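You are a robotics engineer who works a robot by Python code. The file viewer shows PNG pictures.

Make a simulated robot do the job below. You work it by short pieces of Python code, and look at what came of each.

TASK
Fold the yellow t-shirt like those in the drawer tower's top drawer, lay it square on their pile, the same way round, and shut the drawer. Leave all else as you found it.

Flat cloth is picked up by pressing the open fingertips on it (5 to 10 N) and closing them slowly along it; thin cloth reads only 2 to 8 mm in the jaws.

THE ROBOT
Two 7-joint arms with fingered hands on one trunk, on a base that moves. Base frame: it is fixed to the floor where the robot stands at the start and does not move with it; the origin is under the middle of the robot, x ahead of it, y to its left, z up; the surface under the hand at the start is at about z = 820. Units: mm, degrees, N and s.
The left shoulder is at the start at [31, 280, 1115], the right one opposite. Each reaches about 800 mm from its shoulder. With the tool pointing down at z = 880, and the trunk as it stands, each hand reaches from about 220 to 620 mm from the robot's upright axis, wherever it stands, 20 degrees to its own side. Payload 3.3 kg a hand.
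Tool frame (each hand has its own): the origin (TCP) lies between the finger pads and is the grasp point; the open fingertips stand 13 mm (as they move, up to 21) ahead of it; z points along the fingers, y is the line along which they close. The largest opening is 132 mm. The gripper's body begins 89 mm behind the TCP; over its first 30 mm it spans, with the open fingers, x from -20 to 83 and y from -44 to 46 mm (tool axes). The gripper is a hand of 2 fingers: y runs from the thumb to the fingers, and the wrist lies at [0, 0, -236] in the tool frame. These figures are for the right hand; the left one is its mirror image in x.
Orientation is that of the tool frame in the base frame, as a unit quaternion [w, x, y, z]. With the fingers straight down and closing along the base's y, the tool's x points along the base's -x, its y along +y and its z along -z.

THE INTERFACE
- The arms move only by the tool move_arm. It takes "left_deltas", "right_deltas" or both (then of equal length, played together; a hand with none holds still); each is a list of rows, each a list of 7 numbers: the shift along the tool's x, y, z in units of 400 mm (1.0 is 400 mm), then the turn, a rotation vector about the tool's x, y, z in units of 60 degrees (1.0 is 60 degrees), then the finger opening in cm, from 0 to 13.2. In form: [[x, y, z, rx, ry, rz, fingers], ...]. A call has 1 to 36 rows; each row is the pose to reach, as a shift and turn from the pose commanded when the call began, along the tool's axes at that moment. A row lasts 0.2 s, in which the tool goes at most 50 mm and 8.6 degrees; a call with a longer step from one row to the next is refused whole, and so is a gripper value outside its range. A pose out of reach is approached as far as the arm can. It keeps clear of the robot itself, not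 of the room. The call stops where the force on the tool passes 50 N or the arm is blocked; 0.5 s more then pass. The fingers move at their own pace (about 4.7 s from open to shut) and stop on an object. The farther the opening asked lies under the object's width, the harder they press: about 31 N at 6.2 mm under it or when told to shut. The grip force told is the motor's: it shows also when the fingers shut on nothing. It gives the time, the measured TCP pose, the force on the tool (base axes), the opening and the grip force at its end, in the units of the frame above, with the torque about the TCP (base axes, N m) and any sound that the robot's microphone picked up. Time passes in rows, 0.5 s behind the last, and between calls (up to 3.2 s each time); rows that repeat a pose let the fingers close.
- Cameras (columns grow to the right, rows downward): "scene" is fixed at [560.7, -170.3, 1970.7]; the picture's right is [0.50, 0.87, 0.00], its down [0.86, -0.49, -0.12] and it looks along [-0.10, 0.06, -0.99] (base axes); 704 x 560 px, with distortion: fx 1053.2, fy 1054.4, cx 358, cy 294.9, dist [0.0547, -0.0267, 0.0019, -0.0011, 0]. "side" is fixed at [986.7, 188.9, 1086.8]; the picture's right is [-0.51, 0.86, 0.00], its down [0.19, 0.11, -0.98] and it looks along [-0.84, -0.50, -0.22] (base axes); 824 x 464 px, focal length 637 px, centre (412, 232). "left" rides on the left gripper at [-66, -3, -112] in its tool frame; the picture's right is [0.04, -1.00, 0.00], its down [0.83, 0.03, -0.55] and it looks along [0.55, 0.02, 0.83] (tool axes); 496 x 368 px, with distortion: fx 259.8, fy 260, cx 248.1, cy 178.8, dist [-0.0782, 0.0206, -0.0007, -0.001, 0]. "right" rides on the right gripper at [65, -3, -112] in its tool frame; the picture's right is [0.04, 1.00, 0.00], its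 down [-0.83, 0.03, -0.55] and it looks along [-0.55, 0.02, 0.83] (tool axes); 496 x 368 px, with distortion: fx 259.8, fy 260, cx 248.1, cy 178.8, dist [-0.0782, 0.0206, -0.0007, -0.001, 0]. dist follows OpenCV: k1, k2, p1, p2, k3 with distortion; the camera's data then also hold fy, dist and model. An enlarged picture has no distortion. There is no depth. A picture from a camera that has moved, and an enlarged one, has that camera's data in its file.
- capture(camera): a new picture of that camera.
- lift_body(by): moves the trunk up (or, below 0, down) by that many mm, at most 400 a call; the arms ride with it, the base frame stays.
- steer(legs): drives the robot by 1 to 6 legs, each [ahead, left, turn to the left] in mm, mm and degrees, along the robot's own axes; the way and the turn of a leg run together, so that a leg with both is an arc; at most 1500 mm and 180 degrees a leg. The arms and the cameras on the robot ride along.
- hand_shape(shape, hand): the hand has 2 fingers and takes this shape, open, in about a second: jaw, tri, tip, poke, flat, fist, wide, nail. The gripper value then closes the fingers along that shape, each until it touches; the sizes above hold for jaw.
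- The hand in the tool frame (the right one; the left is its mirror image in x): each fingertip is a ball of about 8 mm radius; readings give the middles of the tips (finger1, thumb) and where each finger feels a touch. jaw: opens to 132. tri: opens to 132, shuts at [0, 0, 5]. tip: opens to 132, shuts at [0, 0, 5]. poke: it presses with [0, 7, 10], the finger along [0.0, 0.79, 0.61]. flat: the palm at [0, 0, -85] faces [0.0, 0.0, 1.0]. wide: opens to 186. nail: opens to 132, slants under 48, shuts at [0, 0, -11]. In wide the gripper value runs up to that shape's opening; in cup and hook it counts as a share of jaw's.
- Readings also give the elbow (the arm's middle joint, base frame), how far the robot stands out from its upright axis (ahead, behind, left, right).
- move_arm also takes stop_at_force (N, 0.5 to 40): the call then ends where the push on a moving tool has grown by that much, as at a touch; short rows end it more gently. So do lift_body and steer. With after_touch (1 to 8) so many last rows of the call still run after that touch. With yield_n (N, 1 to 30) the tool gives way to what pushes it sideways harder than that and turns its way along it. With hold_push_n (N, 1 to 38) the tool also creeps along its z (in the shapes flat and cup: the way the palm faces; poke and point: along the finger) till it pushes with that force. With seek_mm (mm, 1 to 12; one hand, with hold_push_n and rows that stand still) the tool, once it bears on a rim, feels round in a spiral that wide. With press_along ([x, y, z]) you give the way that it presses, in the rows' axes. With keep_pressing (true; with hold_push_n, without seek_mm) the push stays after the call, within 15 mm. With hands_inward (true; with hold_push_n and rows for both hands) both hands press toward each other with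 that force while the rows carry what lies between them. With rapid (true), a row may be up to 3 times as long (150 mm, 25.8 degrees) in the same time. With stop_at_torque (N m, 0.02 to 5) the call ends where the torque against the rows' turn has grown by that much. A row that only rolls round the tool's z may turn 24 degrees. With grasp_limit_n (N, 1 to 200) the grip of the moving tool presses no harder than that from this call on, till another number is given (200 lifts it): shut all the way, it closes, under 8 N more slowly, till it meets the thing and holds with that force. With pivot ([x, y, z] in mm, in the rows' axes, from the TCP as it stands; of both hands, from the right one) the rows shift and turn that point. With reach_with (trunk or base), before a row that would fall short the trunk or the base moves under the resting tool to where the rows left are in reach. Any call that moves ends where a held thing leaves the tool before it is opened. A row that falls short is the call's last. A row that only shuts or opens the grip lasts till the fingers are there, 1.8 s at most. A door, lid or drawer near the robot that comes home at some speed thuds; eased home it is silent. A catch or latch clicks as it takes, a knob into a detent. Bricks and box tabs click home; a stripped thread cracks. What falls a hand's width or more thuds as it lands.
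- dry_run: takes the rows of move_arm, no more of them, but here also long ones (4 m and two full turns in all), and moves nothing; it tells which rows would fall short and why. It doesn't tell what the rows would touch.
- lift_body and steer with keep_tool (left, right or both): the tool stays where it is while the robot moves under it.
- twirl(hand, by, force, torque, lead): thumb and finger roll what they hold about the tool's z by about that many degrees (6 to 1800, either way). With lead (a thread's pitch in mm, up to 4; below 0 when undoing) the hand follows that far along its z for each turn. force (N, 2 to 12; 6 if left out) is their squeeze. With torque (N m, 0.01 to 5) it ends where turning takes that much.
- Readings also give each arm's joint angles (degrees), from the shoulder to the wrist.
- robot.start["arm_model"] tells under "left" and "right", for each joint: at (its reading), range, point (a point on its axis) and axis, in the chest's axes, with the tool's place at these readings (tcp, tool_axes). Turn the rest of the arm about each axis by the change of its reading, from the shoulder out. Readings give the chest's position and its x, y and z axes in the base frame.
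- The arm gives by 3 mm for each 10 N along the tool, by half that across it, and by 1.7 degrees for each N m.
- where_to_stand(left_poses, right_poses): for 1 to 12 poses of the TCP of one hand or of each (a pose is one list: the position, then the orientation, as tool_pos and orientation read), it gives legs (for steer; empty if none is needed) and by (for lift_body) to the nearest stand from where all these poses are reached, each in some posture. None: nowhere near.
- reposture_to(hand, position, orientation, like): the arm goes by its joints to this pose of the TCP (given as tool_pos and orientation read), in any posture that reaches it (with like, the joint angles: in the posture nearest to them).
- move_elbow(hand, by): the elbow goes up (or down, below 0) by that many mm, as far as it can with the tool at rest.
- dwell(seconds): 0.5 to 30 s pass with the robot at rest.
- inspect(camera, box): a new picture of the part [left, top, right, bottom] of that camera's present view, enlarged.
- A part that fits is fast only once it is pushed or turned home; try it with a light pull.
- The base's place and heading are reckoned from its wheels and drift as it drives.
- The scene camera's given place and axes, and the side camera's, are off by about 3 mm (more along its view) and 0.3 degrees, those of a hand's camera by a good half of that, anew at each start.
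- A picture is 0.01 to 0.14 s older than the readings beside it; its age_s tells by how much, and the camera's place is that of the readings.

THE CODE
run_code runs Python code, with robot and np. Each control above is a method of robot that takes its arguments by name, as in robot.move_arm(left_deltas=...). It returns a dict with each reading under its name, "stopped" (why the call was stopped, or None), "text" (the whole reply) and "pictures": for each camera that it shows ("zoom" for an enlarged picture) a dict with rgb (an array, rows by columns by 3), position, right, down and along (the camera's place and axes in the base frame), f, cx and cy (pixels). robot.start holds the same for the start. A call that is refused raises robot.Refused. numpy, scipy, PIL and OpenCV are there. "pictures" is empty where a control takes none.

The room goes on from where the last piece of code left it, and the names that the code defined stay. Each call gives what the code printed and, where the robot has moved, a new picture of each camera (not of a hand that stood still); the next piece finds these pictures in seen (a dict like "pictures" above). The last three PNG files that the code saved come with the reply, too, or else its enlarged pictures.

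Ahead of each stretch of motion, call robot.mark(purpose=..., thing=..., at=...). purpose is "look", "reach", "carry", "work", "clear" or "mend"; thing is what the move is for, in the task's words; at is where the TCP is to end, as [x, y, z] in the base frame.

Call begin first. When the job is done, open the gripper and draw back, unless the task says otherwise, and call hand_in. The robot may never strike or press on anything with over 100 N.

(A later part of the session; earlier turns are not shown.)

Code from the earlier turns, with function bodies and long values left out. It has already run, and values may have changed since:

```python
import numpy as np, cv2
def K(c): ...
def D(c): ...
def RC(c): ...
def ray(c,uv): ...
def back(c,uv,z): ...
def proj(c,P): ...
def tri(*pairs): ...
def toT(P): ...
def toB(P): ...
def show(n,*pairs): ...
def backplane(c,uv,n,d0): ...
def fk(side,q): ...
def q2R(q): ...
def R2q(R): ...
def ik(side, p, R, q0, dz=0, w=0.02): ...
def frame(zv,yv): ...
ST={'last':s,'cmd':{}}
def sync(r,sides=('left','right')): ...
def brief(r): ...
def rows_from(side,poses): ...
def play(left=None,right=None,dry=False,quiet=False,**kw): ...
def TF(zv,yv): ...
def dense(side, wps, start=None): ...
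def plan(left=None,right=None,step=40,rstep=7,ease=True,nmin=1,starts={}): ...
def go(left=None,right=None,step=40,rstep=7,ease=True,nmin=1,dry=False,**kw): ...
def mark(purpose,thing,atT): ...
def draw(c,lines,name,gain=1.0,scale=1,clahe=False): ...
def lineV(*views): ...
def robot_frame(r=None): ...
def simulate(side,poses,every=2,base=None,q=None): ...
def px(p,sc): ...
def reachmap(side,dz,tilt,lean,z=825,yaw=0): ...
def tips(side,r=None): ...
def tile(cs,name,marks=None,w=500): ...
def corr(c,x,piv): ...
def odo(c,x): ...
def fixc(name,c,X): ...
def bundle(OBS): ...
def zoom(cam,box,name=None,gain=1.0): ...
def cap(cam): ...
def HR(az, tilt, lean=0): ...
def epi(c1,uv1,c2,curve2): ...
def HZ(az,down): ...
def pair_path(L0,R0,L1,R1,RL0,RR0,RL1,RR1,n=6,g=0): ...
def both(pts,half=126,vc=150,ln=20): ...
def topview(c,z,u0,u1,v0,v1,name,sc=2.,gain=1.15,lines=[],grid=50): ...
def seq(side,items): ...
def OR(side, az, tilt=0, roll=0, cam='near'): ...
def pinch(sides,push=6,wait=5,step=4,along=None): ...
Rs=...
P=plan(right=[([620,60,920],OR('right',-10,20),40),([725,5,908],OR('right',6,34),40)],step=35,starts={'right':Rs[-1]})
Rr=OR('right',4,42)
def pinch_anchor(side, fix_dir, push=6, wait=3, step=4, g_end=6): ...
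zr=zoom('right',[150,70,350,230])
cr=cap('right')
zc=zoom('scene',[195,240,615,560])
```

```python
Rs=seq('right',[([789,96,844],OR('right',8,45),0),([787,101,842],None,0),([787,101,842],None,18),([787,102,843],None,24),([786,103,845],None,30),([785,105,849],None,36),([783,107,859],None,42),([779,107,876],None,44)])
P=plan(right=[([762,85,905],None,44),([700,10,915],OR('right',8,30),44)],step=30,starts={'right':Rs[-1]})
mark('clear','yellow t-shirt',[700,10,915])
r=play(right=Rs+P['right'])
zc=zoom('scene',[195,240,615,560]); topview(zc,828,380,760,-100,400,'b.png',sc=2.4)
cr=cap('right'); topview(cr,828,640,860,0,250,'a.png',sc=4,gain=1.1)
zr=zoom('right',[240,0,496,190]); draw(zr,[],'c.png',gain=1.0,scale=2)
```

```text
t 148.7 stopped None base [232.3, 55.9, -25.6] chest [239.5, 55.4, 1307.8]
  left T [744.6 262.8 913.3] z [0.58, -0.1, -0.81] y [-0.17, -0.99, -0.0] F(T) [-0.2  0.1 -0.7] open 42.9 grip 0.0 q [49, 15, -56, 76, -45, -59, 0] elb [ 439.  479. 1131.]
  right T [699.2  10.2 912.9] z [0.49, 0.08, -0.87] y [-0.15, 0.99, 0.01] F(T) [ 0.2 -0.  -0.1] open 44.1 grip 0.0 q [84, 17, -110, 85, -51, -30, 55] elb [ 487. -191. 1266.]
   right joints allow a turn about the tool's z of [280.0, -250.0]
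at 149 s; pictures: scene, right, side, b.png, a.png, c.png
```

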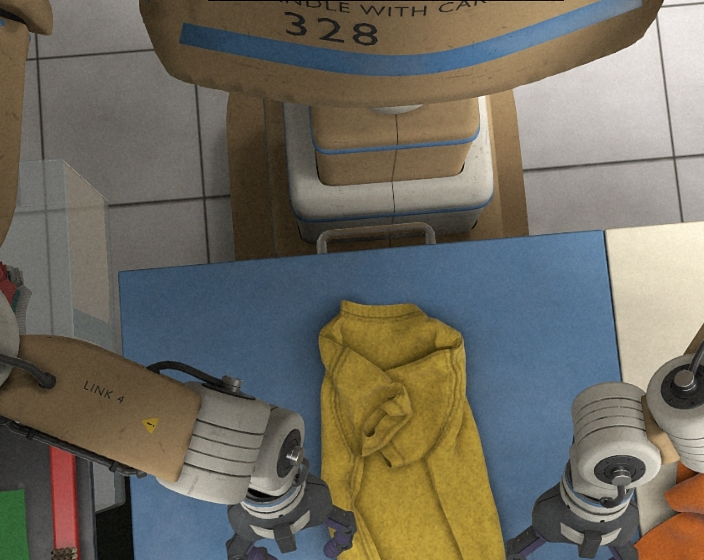

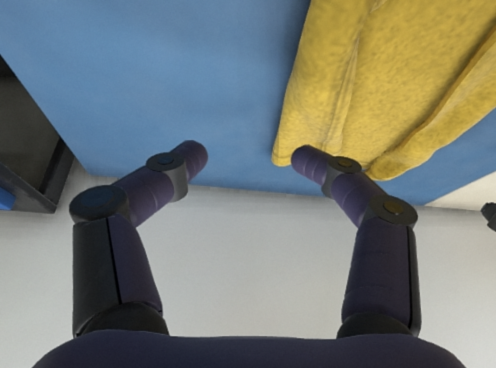

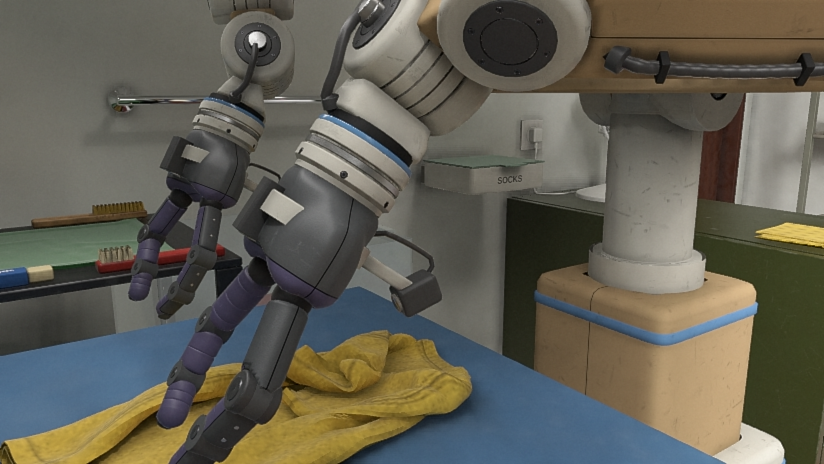

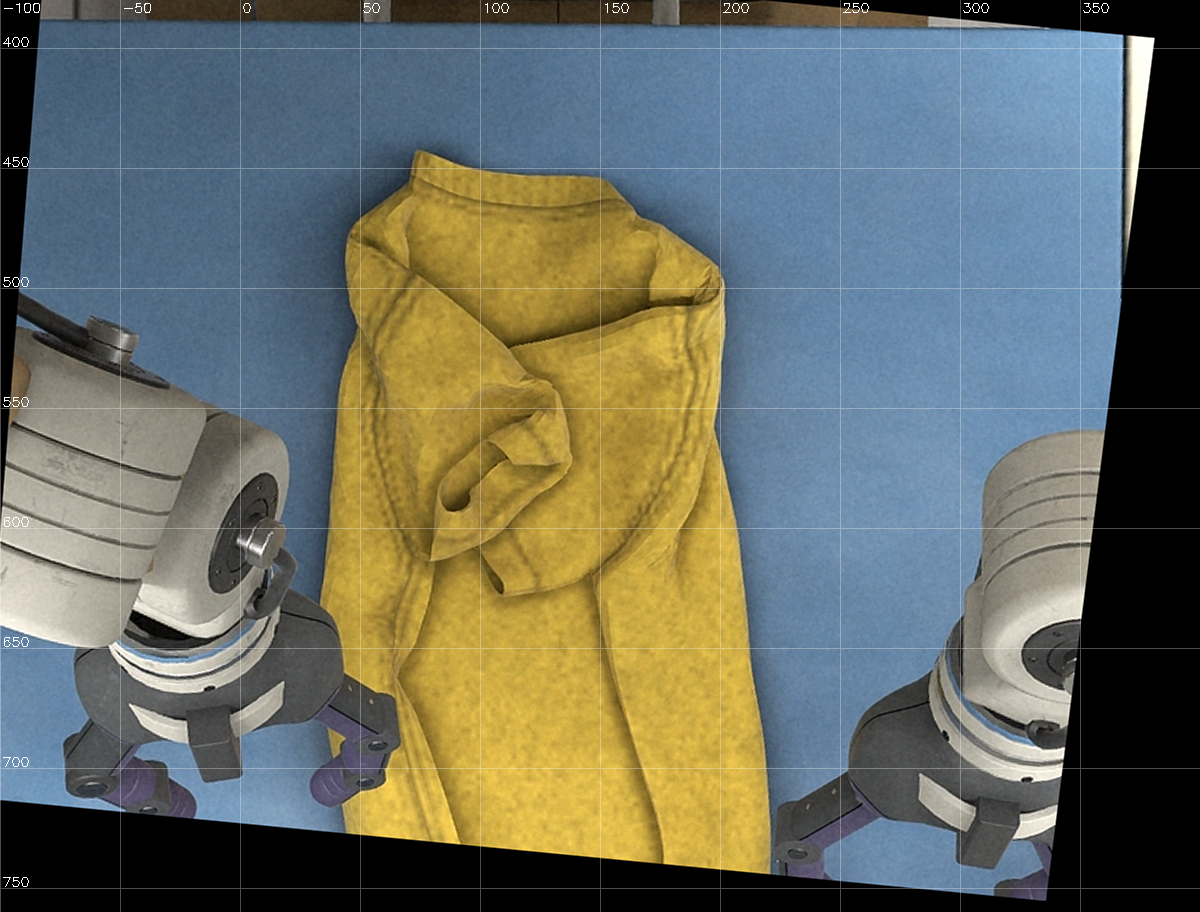

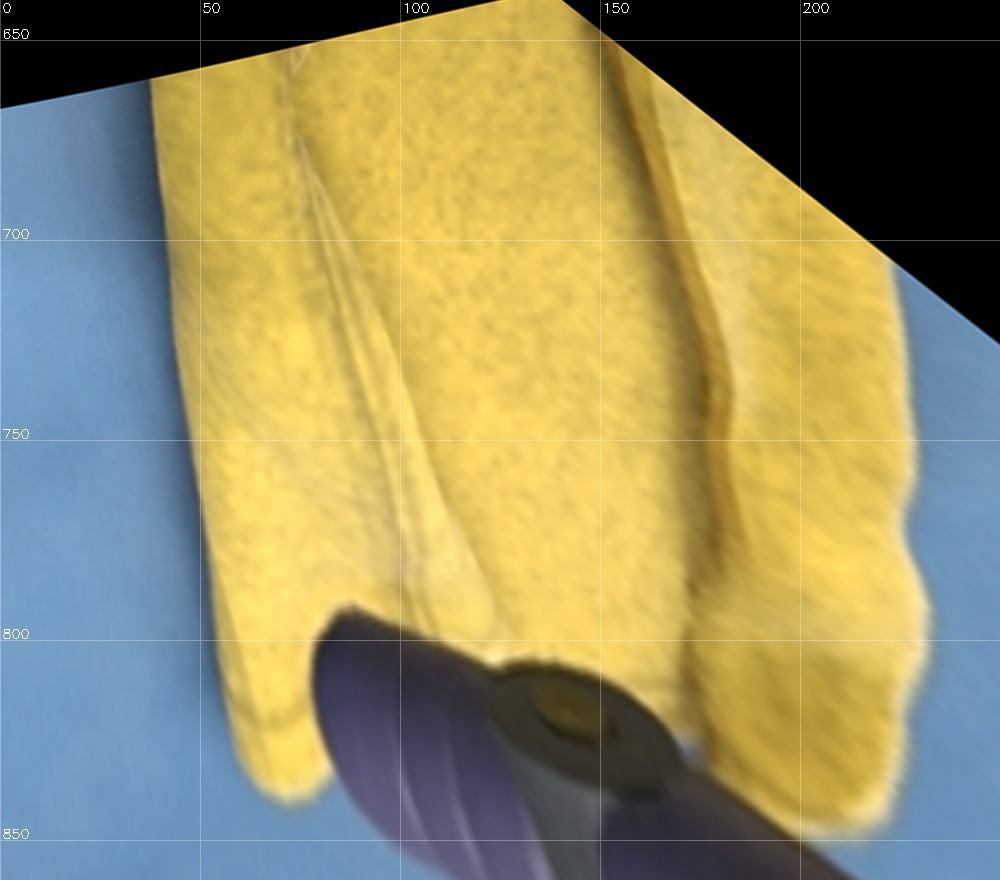

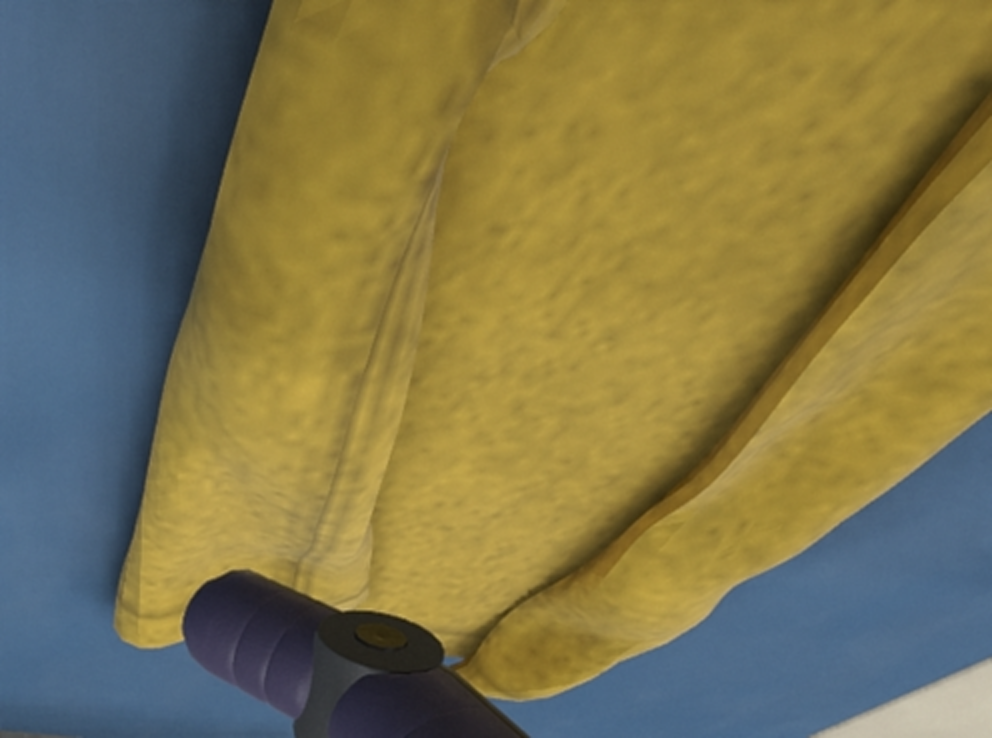

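```python
zs=zoom('side',[240,315,480,450]); draw(zs,[],'a.png',gain=1.25,scale=1.4)
zc2=zoom('scene',[315,360,445,520]); draw(zc2,[],'b.png',gain=1.25,scale=1.6)
print(proj(zs,toB([[592,88,850],[592,88,870],[660,64,840],[660,64,860]]))*1.4)
```

```text
[[325.8 223.2]
 [321.4 122.8]
 [-71.2 321. ]
 [-78.8 218.3]]
at 149 s; pictures: a.png, b.png
```

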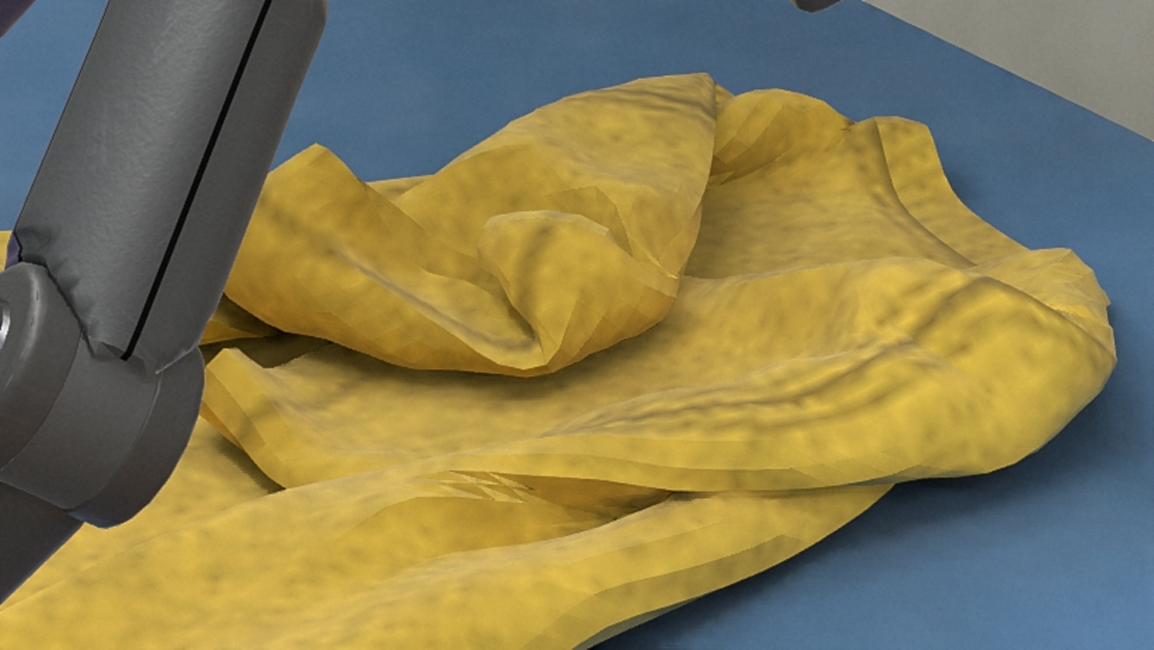

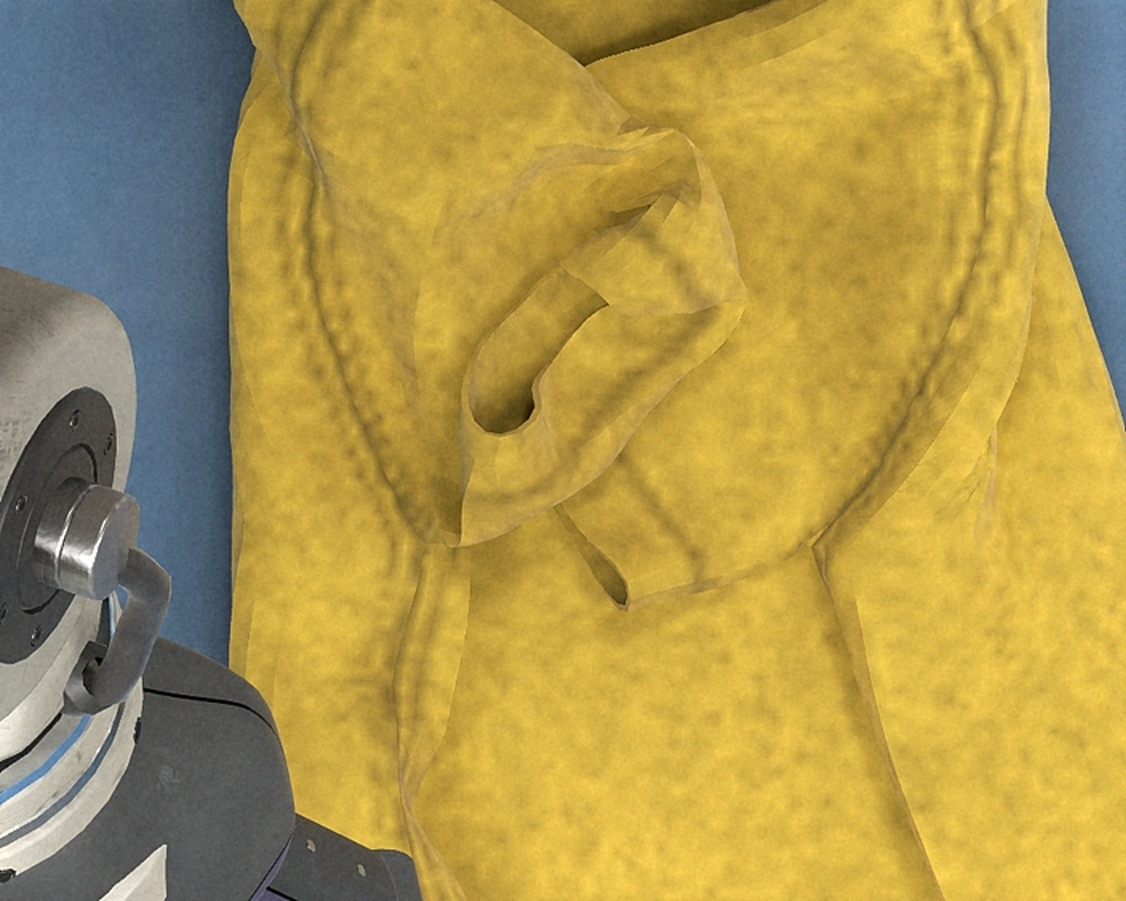

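```python
show('cuff low',(zc2,px((500,434),1.6)),(zs,px((317,146),1.4)))
show('cuff top',(zc2,px((608,305),1.6)),(zs,px((480,235),1.4)))
Rc=OR('left',-48,18)
mark('mend','yellow t-shirt',[577,104,855])
P=plan(left=[([580,125,905],Rc,32),([576,105,880],None,32),([577,103,856],None,32)],step=30)
simulate('left',P['left'],50)
r=play(**P)
zl=zoom('left',[150,60,350,220]); draw(zl,[],'b.png',gain=1.3,scale=2)
```

```text
cuff low base [ 575.3 -169.   865.9] T [593.1  88.4 865.9] [0.2, 0.2]
cuff top base [ 565.2 -139.5  850.7] T [571.5 111.  850.7] [0.4, 0.4]
0 [727. 253. 915.] [ 49.  15. -52.  82. -52. -62.   2.] 0.0 elb [ 444.  480. 1120.]
11 [577. 103. 856.] [ 57.  -5. -74.  68. -68. -45.   5.] 0.0 elb [ 462.  375. 1143.]
t 151.5 stopped None base [232.3, 56.0, -25.6] chest [238.9, 54.8, 1307.6]
  left T [577.2 103.1 854.1] z [0.21, -0.22, -0.95] y [-0.74, -0.67, -0.0] F(T) [ 0.3 -0.1  0.2] open 30.7 grip 0.0 q [57, -6, -78, 65, -66, -40, 5] elb [ 455.  373. 1156.]
  right T [699.2   9.9 912.4] z [0.49, 0.08, -0.87] y [-0.15, 0.99, 0.01] F(T) [ 0.3  0.  -0.1] open 44.1 grip 0.0 q [84, 17, -110, 85, -50, -30, 55] elb [ 487. -191. 1265.]
   left joints allow a turn about the tool's z of [200.0, -110.0]
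at 152 s; pictures: scene, left, side, b.png
```

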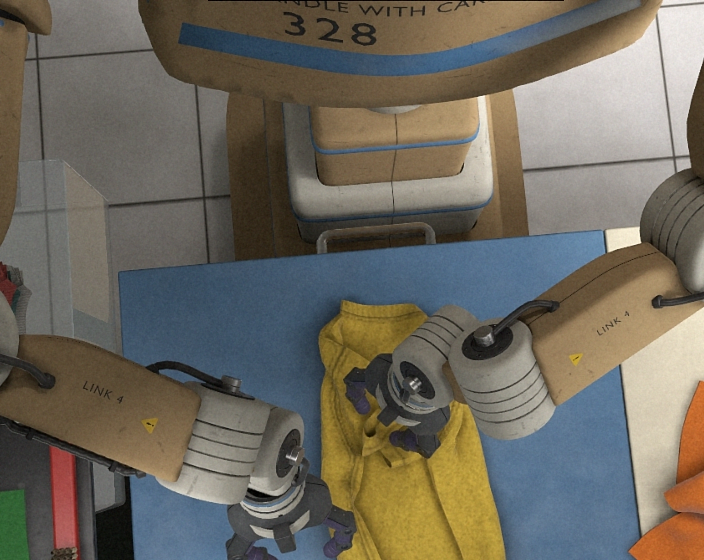

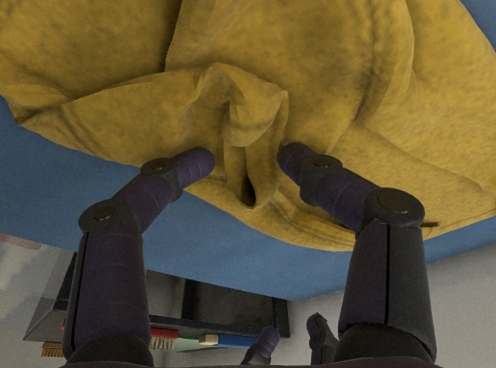

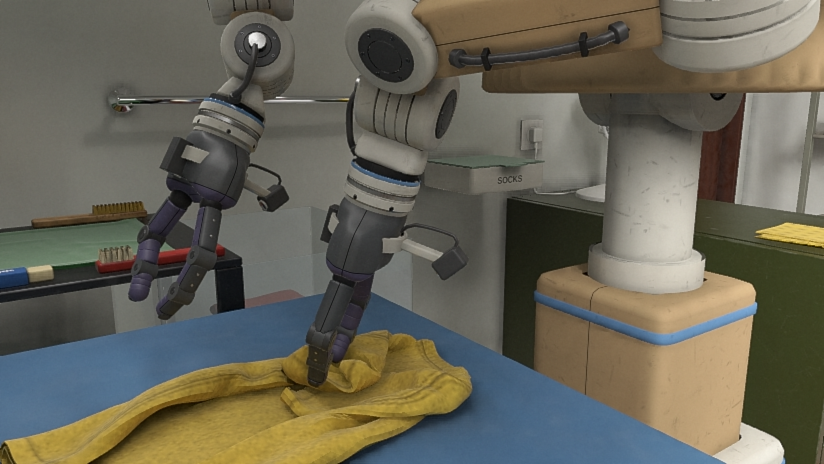

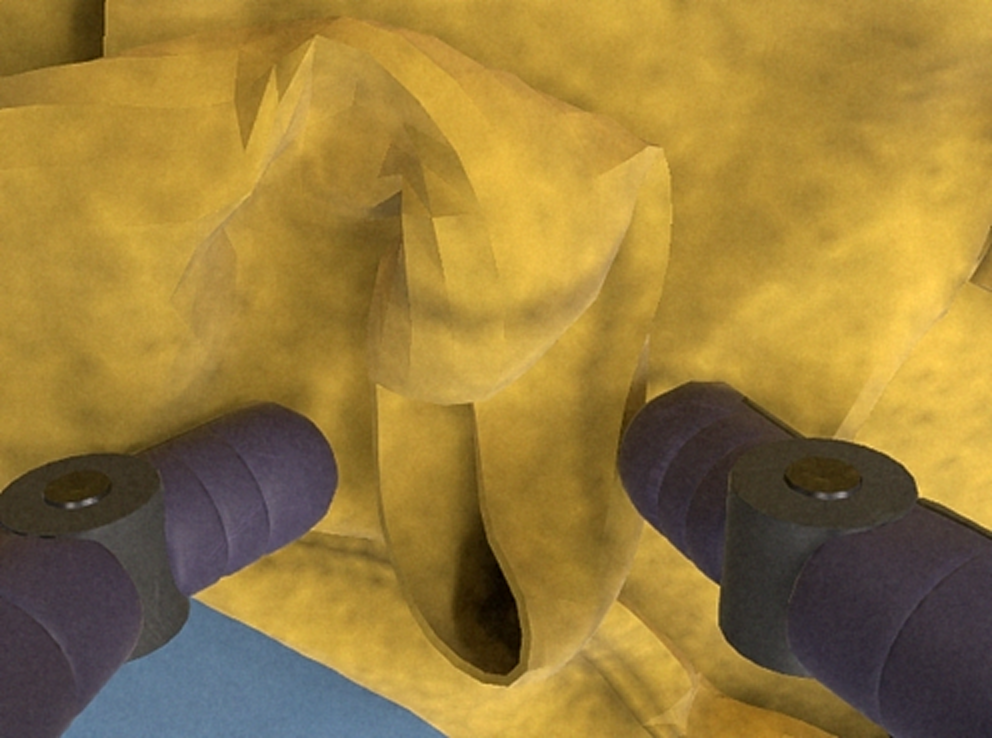

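```python
mark('mend','yellow t-shirt',[582,150,850])
Ls=seq('left',[([578,103,852],None,28),([578,103,851],None,22),([578,103,851],None,16),([578,103,851],None,0),([578,103,851],None,0)])
r=play(left=Ls)
r=go(left=[([580,122,864],OR('left',-38,14),0),([582,150,853],OR('left',-27,10),0)],step=10)
zl=zoom('left',[60,0,400,260]); draw(zl,[],'b.png',gain=1.3,scale=2)
```

```text
t 153.8 stopped None base [232.3, 56.0, -25.6] chest [238.9, 54.8, 1307.6]
  left T [578.  103.6 848.9] z [0.21, -0.23, -0.95] y [-0.74, -0.67, -0.0] F(T) [0.1 0.  0. ] open 9.9 grip 31.2 q [57, -5, -79, 64, -64, -40, 4] elb [ 453.  373. 1154.]
  right T [699.1  10.  912.3] z [0.49, 0.08, -0.87] y [-0.15, 0.99, 0.01] F(T) [ 0.2 -0.  -0.2] open 44.1 grip 0.0 q [84, 17, -110, 85, -50, -30, 55] elb [ 487. -191. 1265.]
   left_mean force [0.04, 0.0, 0.04]
   right_mean force [0.28, -0.04, -0.14]
   left joints allow a turn about the tool's z of [190.0, -110.0]
left off by 26.9
t 155.3 stopped stopped in row 4 (left hand): the held thing left the tool; the commanded pose is now the measured one base [232.3, 56.0, -25.6] chest [238.9, 54.7, 1307.6]
  left T [580.8 124.8 862.5] z [0.19, -0.14, -0.97] y [-0.59, -0.81, -0.0] F(T) [-0.   0.1 -0.5] open 0.0 grip 30.8 q [58, -7, -74, 62, -75, -44, 18] elb [ 457.  364. 1162.]
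  right T [699.2   9.9 912.3] z [0.49, 0.08, -0.87] y [-0.15, 0.99, 0.01] F(T) [ 0.3  0.  -0.2] open 44.1 grip 0.0 q [84, 17, -110, 85, -50, -30, 55] elb [ 487. -191. 1265.]
   left joints allow a turn about the tool's z of [230.0, -100.0]
   stopped in row 4 (left hand) the held thing left the tool; the commanded pose is now the measured one
at 155 s; pictures: scene, left, side, b.png
```

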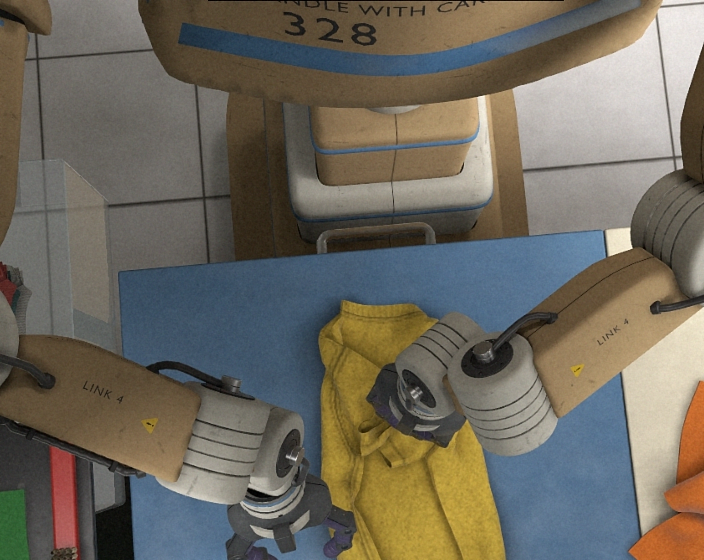

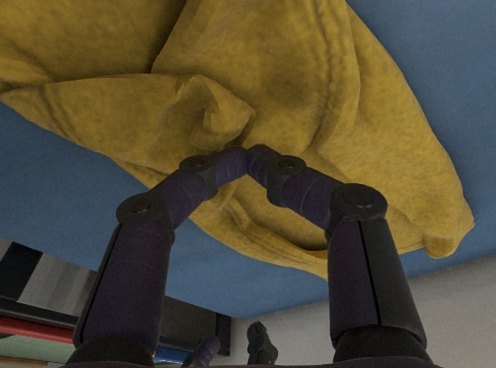

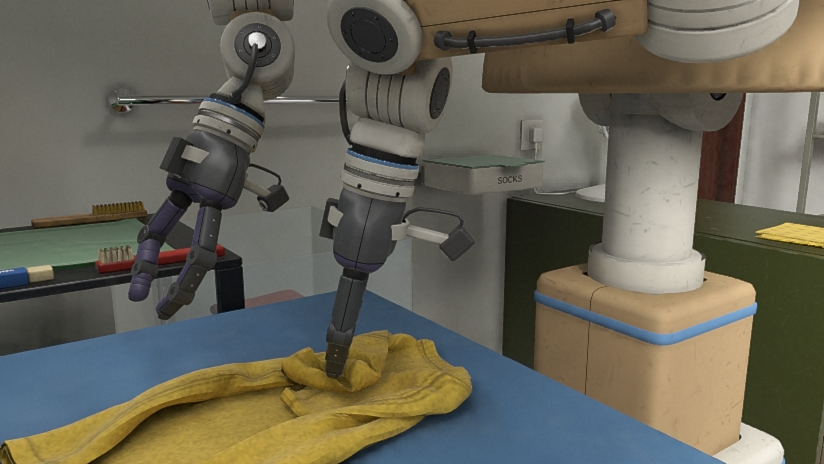

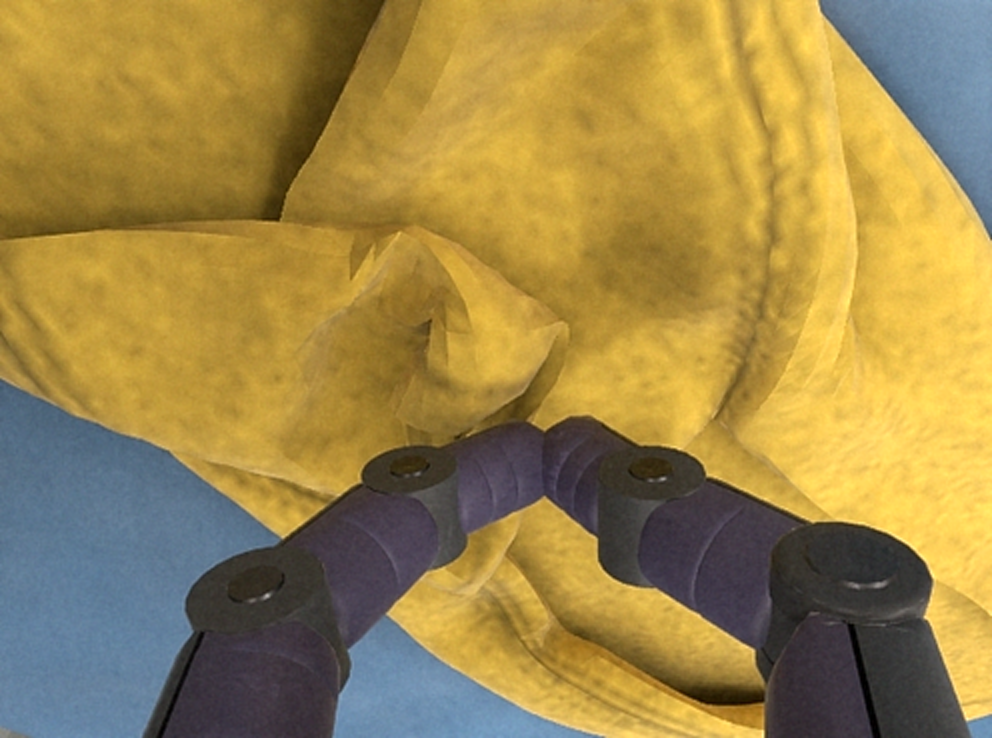

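```python
zs=zoom('side',[270,315,420,420]); draw(zs,[],'a.png',gain=1.25,scale=1.4)
zl=zoom('left',[150,55,290,170]); draw(zl,[],'b.png',gain=1.5,scale=2)
topview(zl,848,510,610,70,170,'c.png',sc=8,gain=1.5,grid=10)
```

```text
at 155 s; pictures: a.png, b.png, c.png
```

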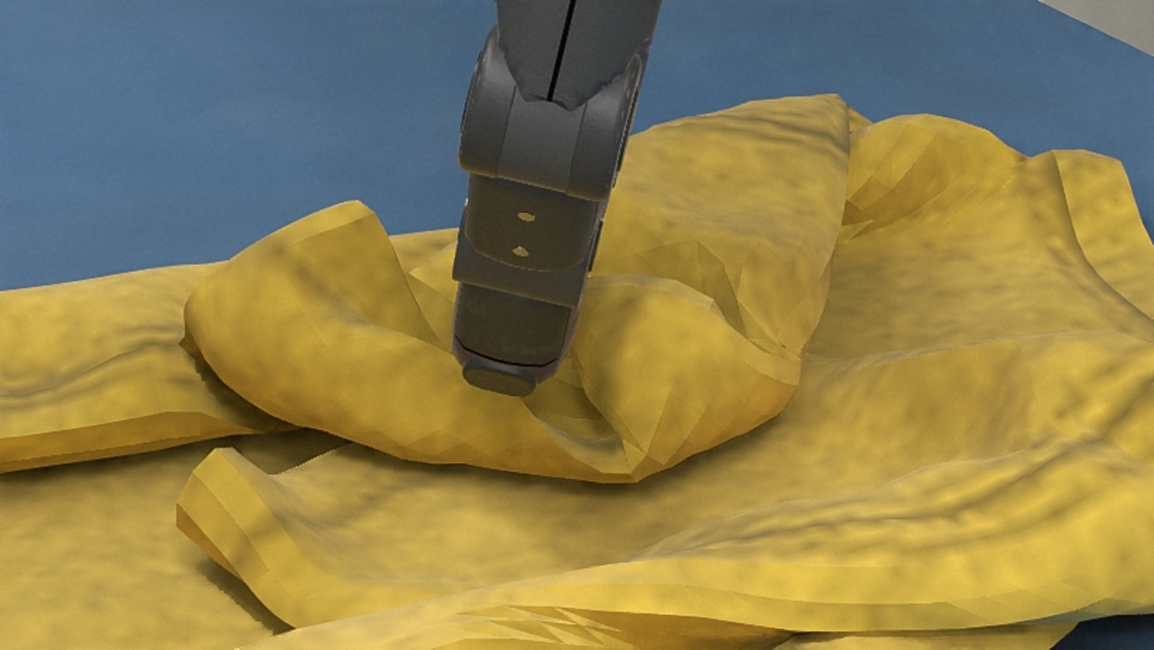

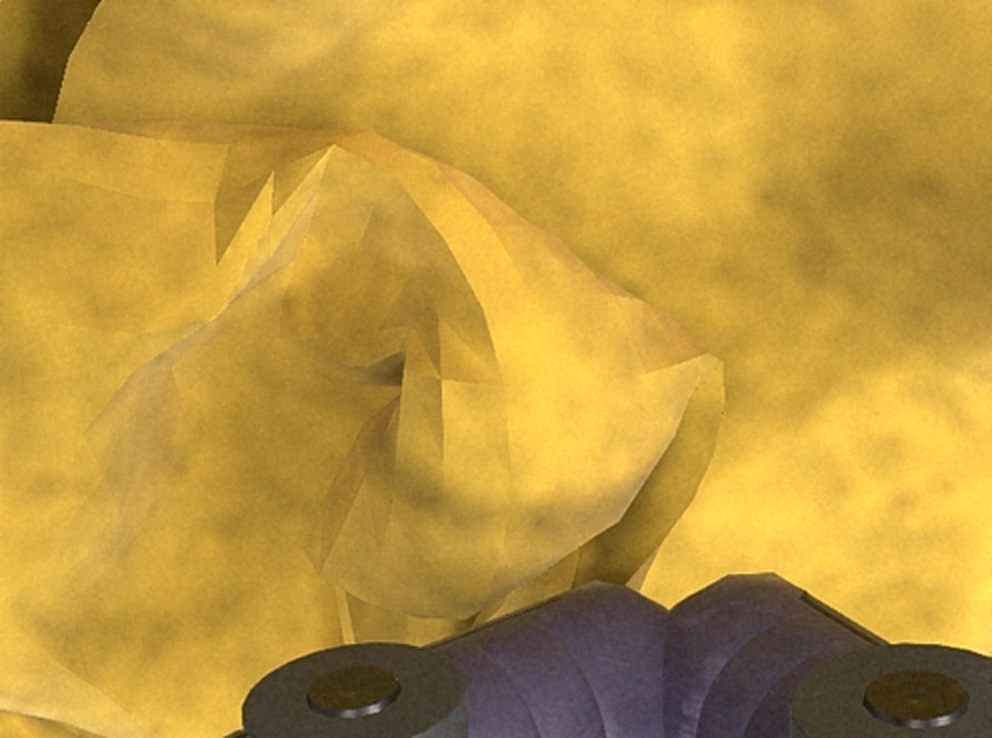

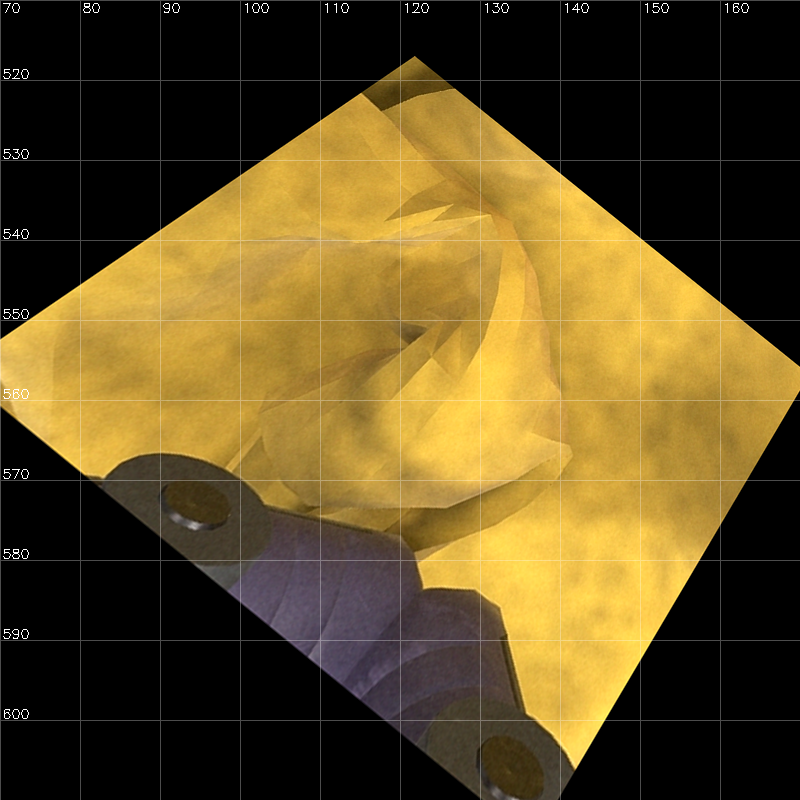

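```python
mark('mend','yellow t-shirt',[560,160,850])
Rc=OR('left',-48,12)
Ls=seq('left',[([578,124,868],None,14),([573,123,871],OR('left',-43,13),22),([567,122,871],Rc,28),([562,121,867],None,28),([562,121,858],None,28),([562,121,851],None,28),([562,121,847],None,28),([562,121,847],None,22),([562,121,847],None,16),([562,121,847],None,0),([562,121,847],None,0)])
r=play(left=Ls,grasp_limit_n=14)
zl=zoom('left',[150,60,350,220]); draw(zl,[],'a.png',gain=1.4,scale=1.6)
if r['left_opening']>3:
    r=go(left=[([561,138,858],OR('left',-38,11),0),([561,160,852],OR('left',-27,10),0)],step=9)
zl=zoom('left',[60,0,400,260]); draw(zl,[],'b.png',gain=1.3,scale=2)
```

```text
t 158.6 stopped None base [232.3, 56.0, -25.6] chest [238.9, 54.7, 1307.6]
  left T [561.9 121.2 847. ] z [0.14, -0.15, -0.98] y [-0.74, -0.67, -0.0] F(T) [0.2 0.3 0.1] open 10.7 grip 13.9 q [57, -7, -76, 62, -73, -40, 8] elb [ 454.  364. 1158.]
  right T [699.2   9.9 912.3] z [0.49, 0.08, -0.87] y [-0.15, 0.99, 0.01] F(T) [ 0.2 -0.  -0.1] open 44.1 grip 0.1 q [84, 17, -110, 85, -50, -30, 55] elb [ 487. -191. 1265.]
   left_mean force [0.24, -0.05, 0.03]
   right_mean force [0.29, -0.08, -0.16]
   left joints allow a turn about the tool's z of [220.0, -110.0]
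t 160.3 stopped None base [232.3, 56.0, -25.6] chest [239.0, 54.8, 1307.8]
  left T [561.4 160.7 852. ] z [0.16, -0.08, -0.98] y [-0.45, -0.89, 0.0] F(T) [-0.  -0.2  0.2] open 10.4 grip 14.1 q [61, -3, -82, 69, -78, -38, 38] elb [ 465.  384. 1169.]
  right T [699.2  10.1 912.3] z [0.49, 0.08, -0.87] y [-0.15, 0.99, 0.01] F(T) [-0.3 -0.1 -0.3] open 44.1 grip 0.1 q [84, 17, -110, 85, -50, -30, 55] elb [ 487. -191. 1265.]
   left joints allow a turn about the tool's z of [240.0, -140.0]
at 160 s; pictures: scene, left, side, a.png, b.png
```

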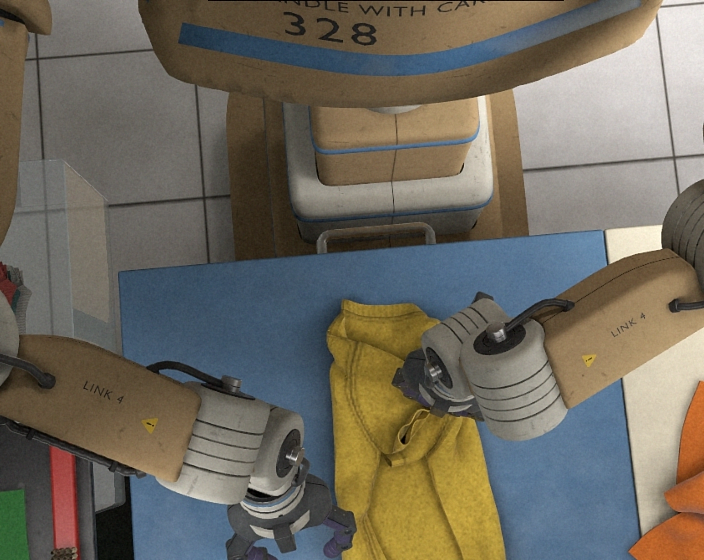

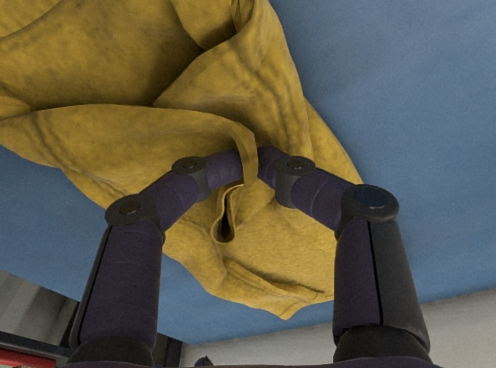

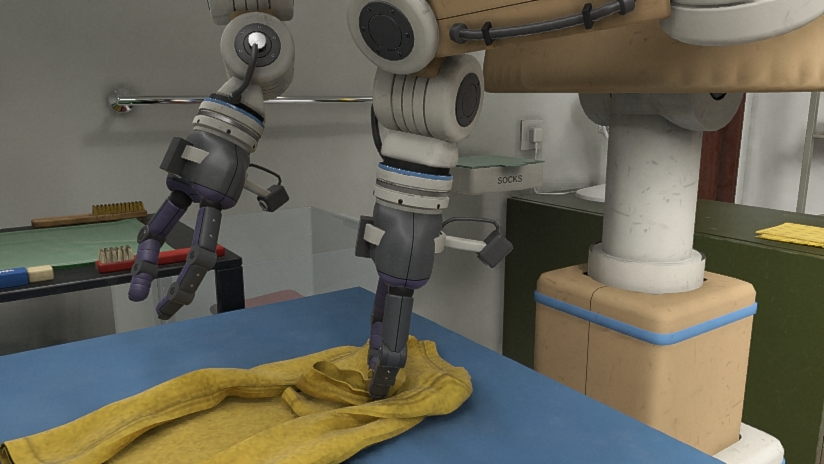

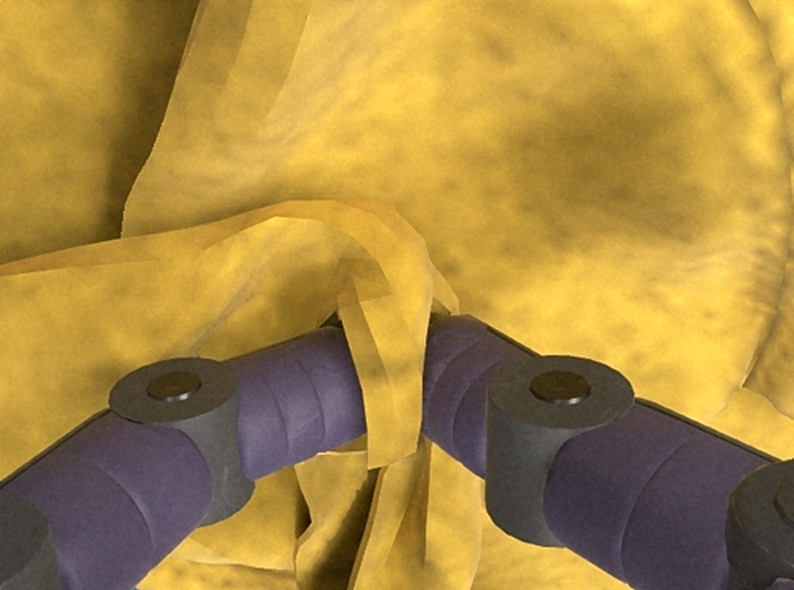

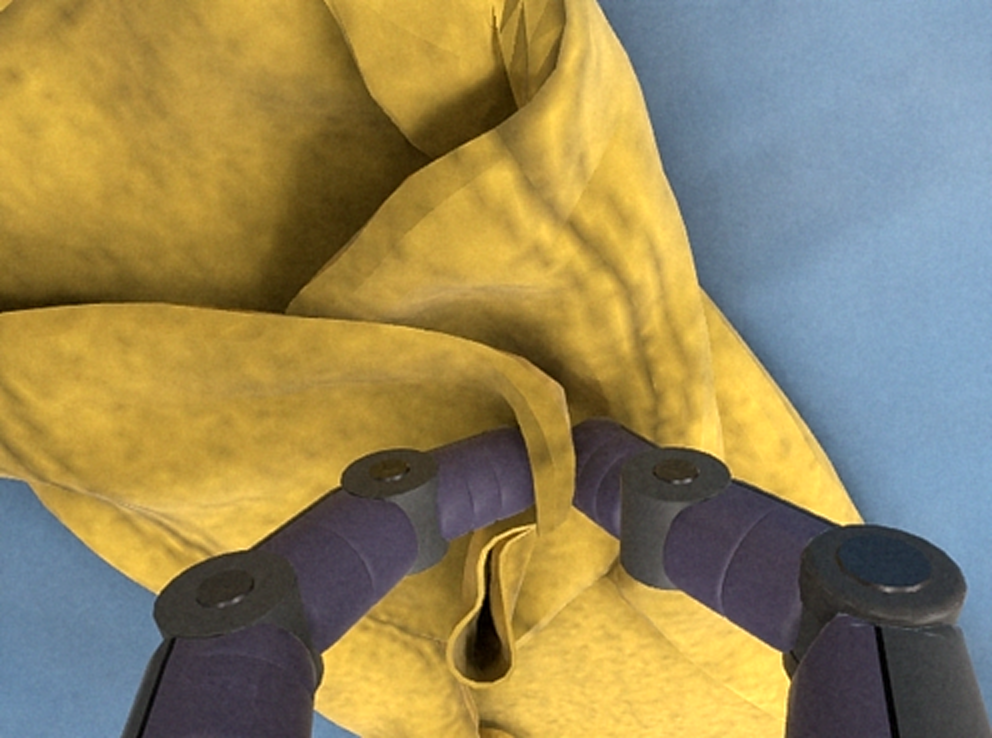

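```python
mark('clear','yellow t-shirt',[690,255,915])
Ls=seq('left',[([561,158,852],None,18),([561,158,852],None,24),([563,164,853],None,26),([567,174,855],None,26),([571,186,859],None,26),([575,197,868],None,30),([580,208,885],None,36)])
P=plan(left=[([680,262,915],OR('left',-12,28),44)],step=30,starts={'left':Ls[-1]})
r=play(left=Ls+P['left'])
zc=zoom('scene',[195,240,615,560]); topview(zc,828,380,760,-100,400,'b.png',sc=2.4)
zs=zoom('side',[240,315,480,450]); draw(zs,[],'a.png',gain=1.25,scale=1.4)
```

```text
t 164.0 stopped None base [232.3, 56.0, -25.6] chest [239.6, 55.4, 1307.7]
  left T [680.2 262.4 914.4] z [0.46, -0.1, -0.88] y [-0.21, -0.98, 0.0] F(T) [-0.1 -0.2 -0.2] open 43.8 grip 0.1 q [76, 17, -96, 87, -61, -36, 50] elb [ 490.  487. 1236.]
  right T [699.2  10.6 912.4] z [0.49, 0.08, -0.87] y [-0.15, 0.99, 0.01] F(T) [-0.1 -0.2 -0.2] open 44.1 grip 0.1 q [84, 17, -110, 85, -50, -30, 55] elb [ 487. -191. 1265.]
   left joints allow a turn about the tool's z of [250.0, -280.0]
at 164 s; pictures: scene, left, side, b.png, a.png
```

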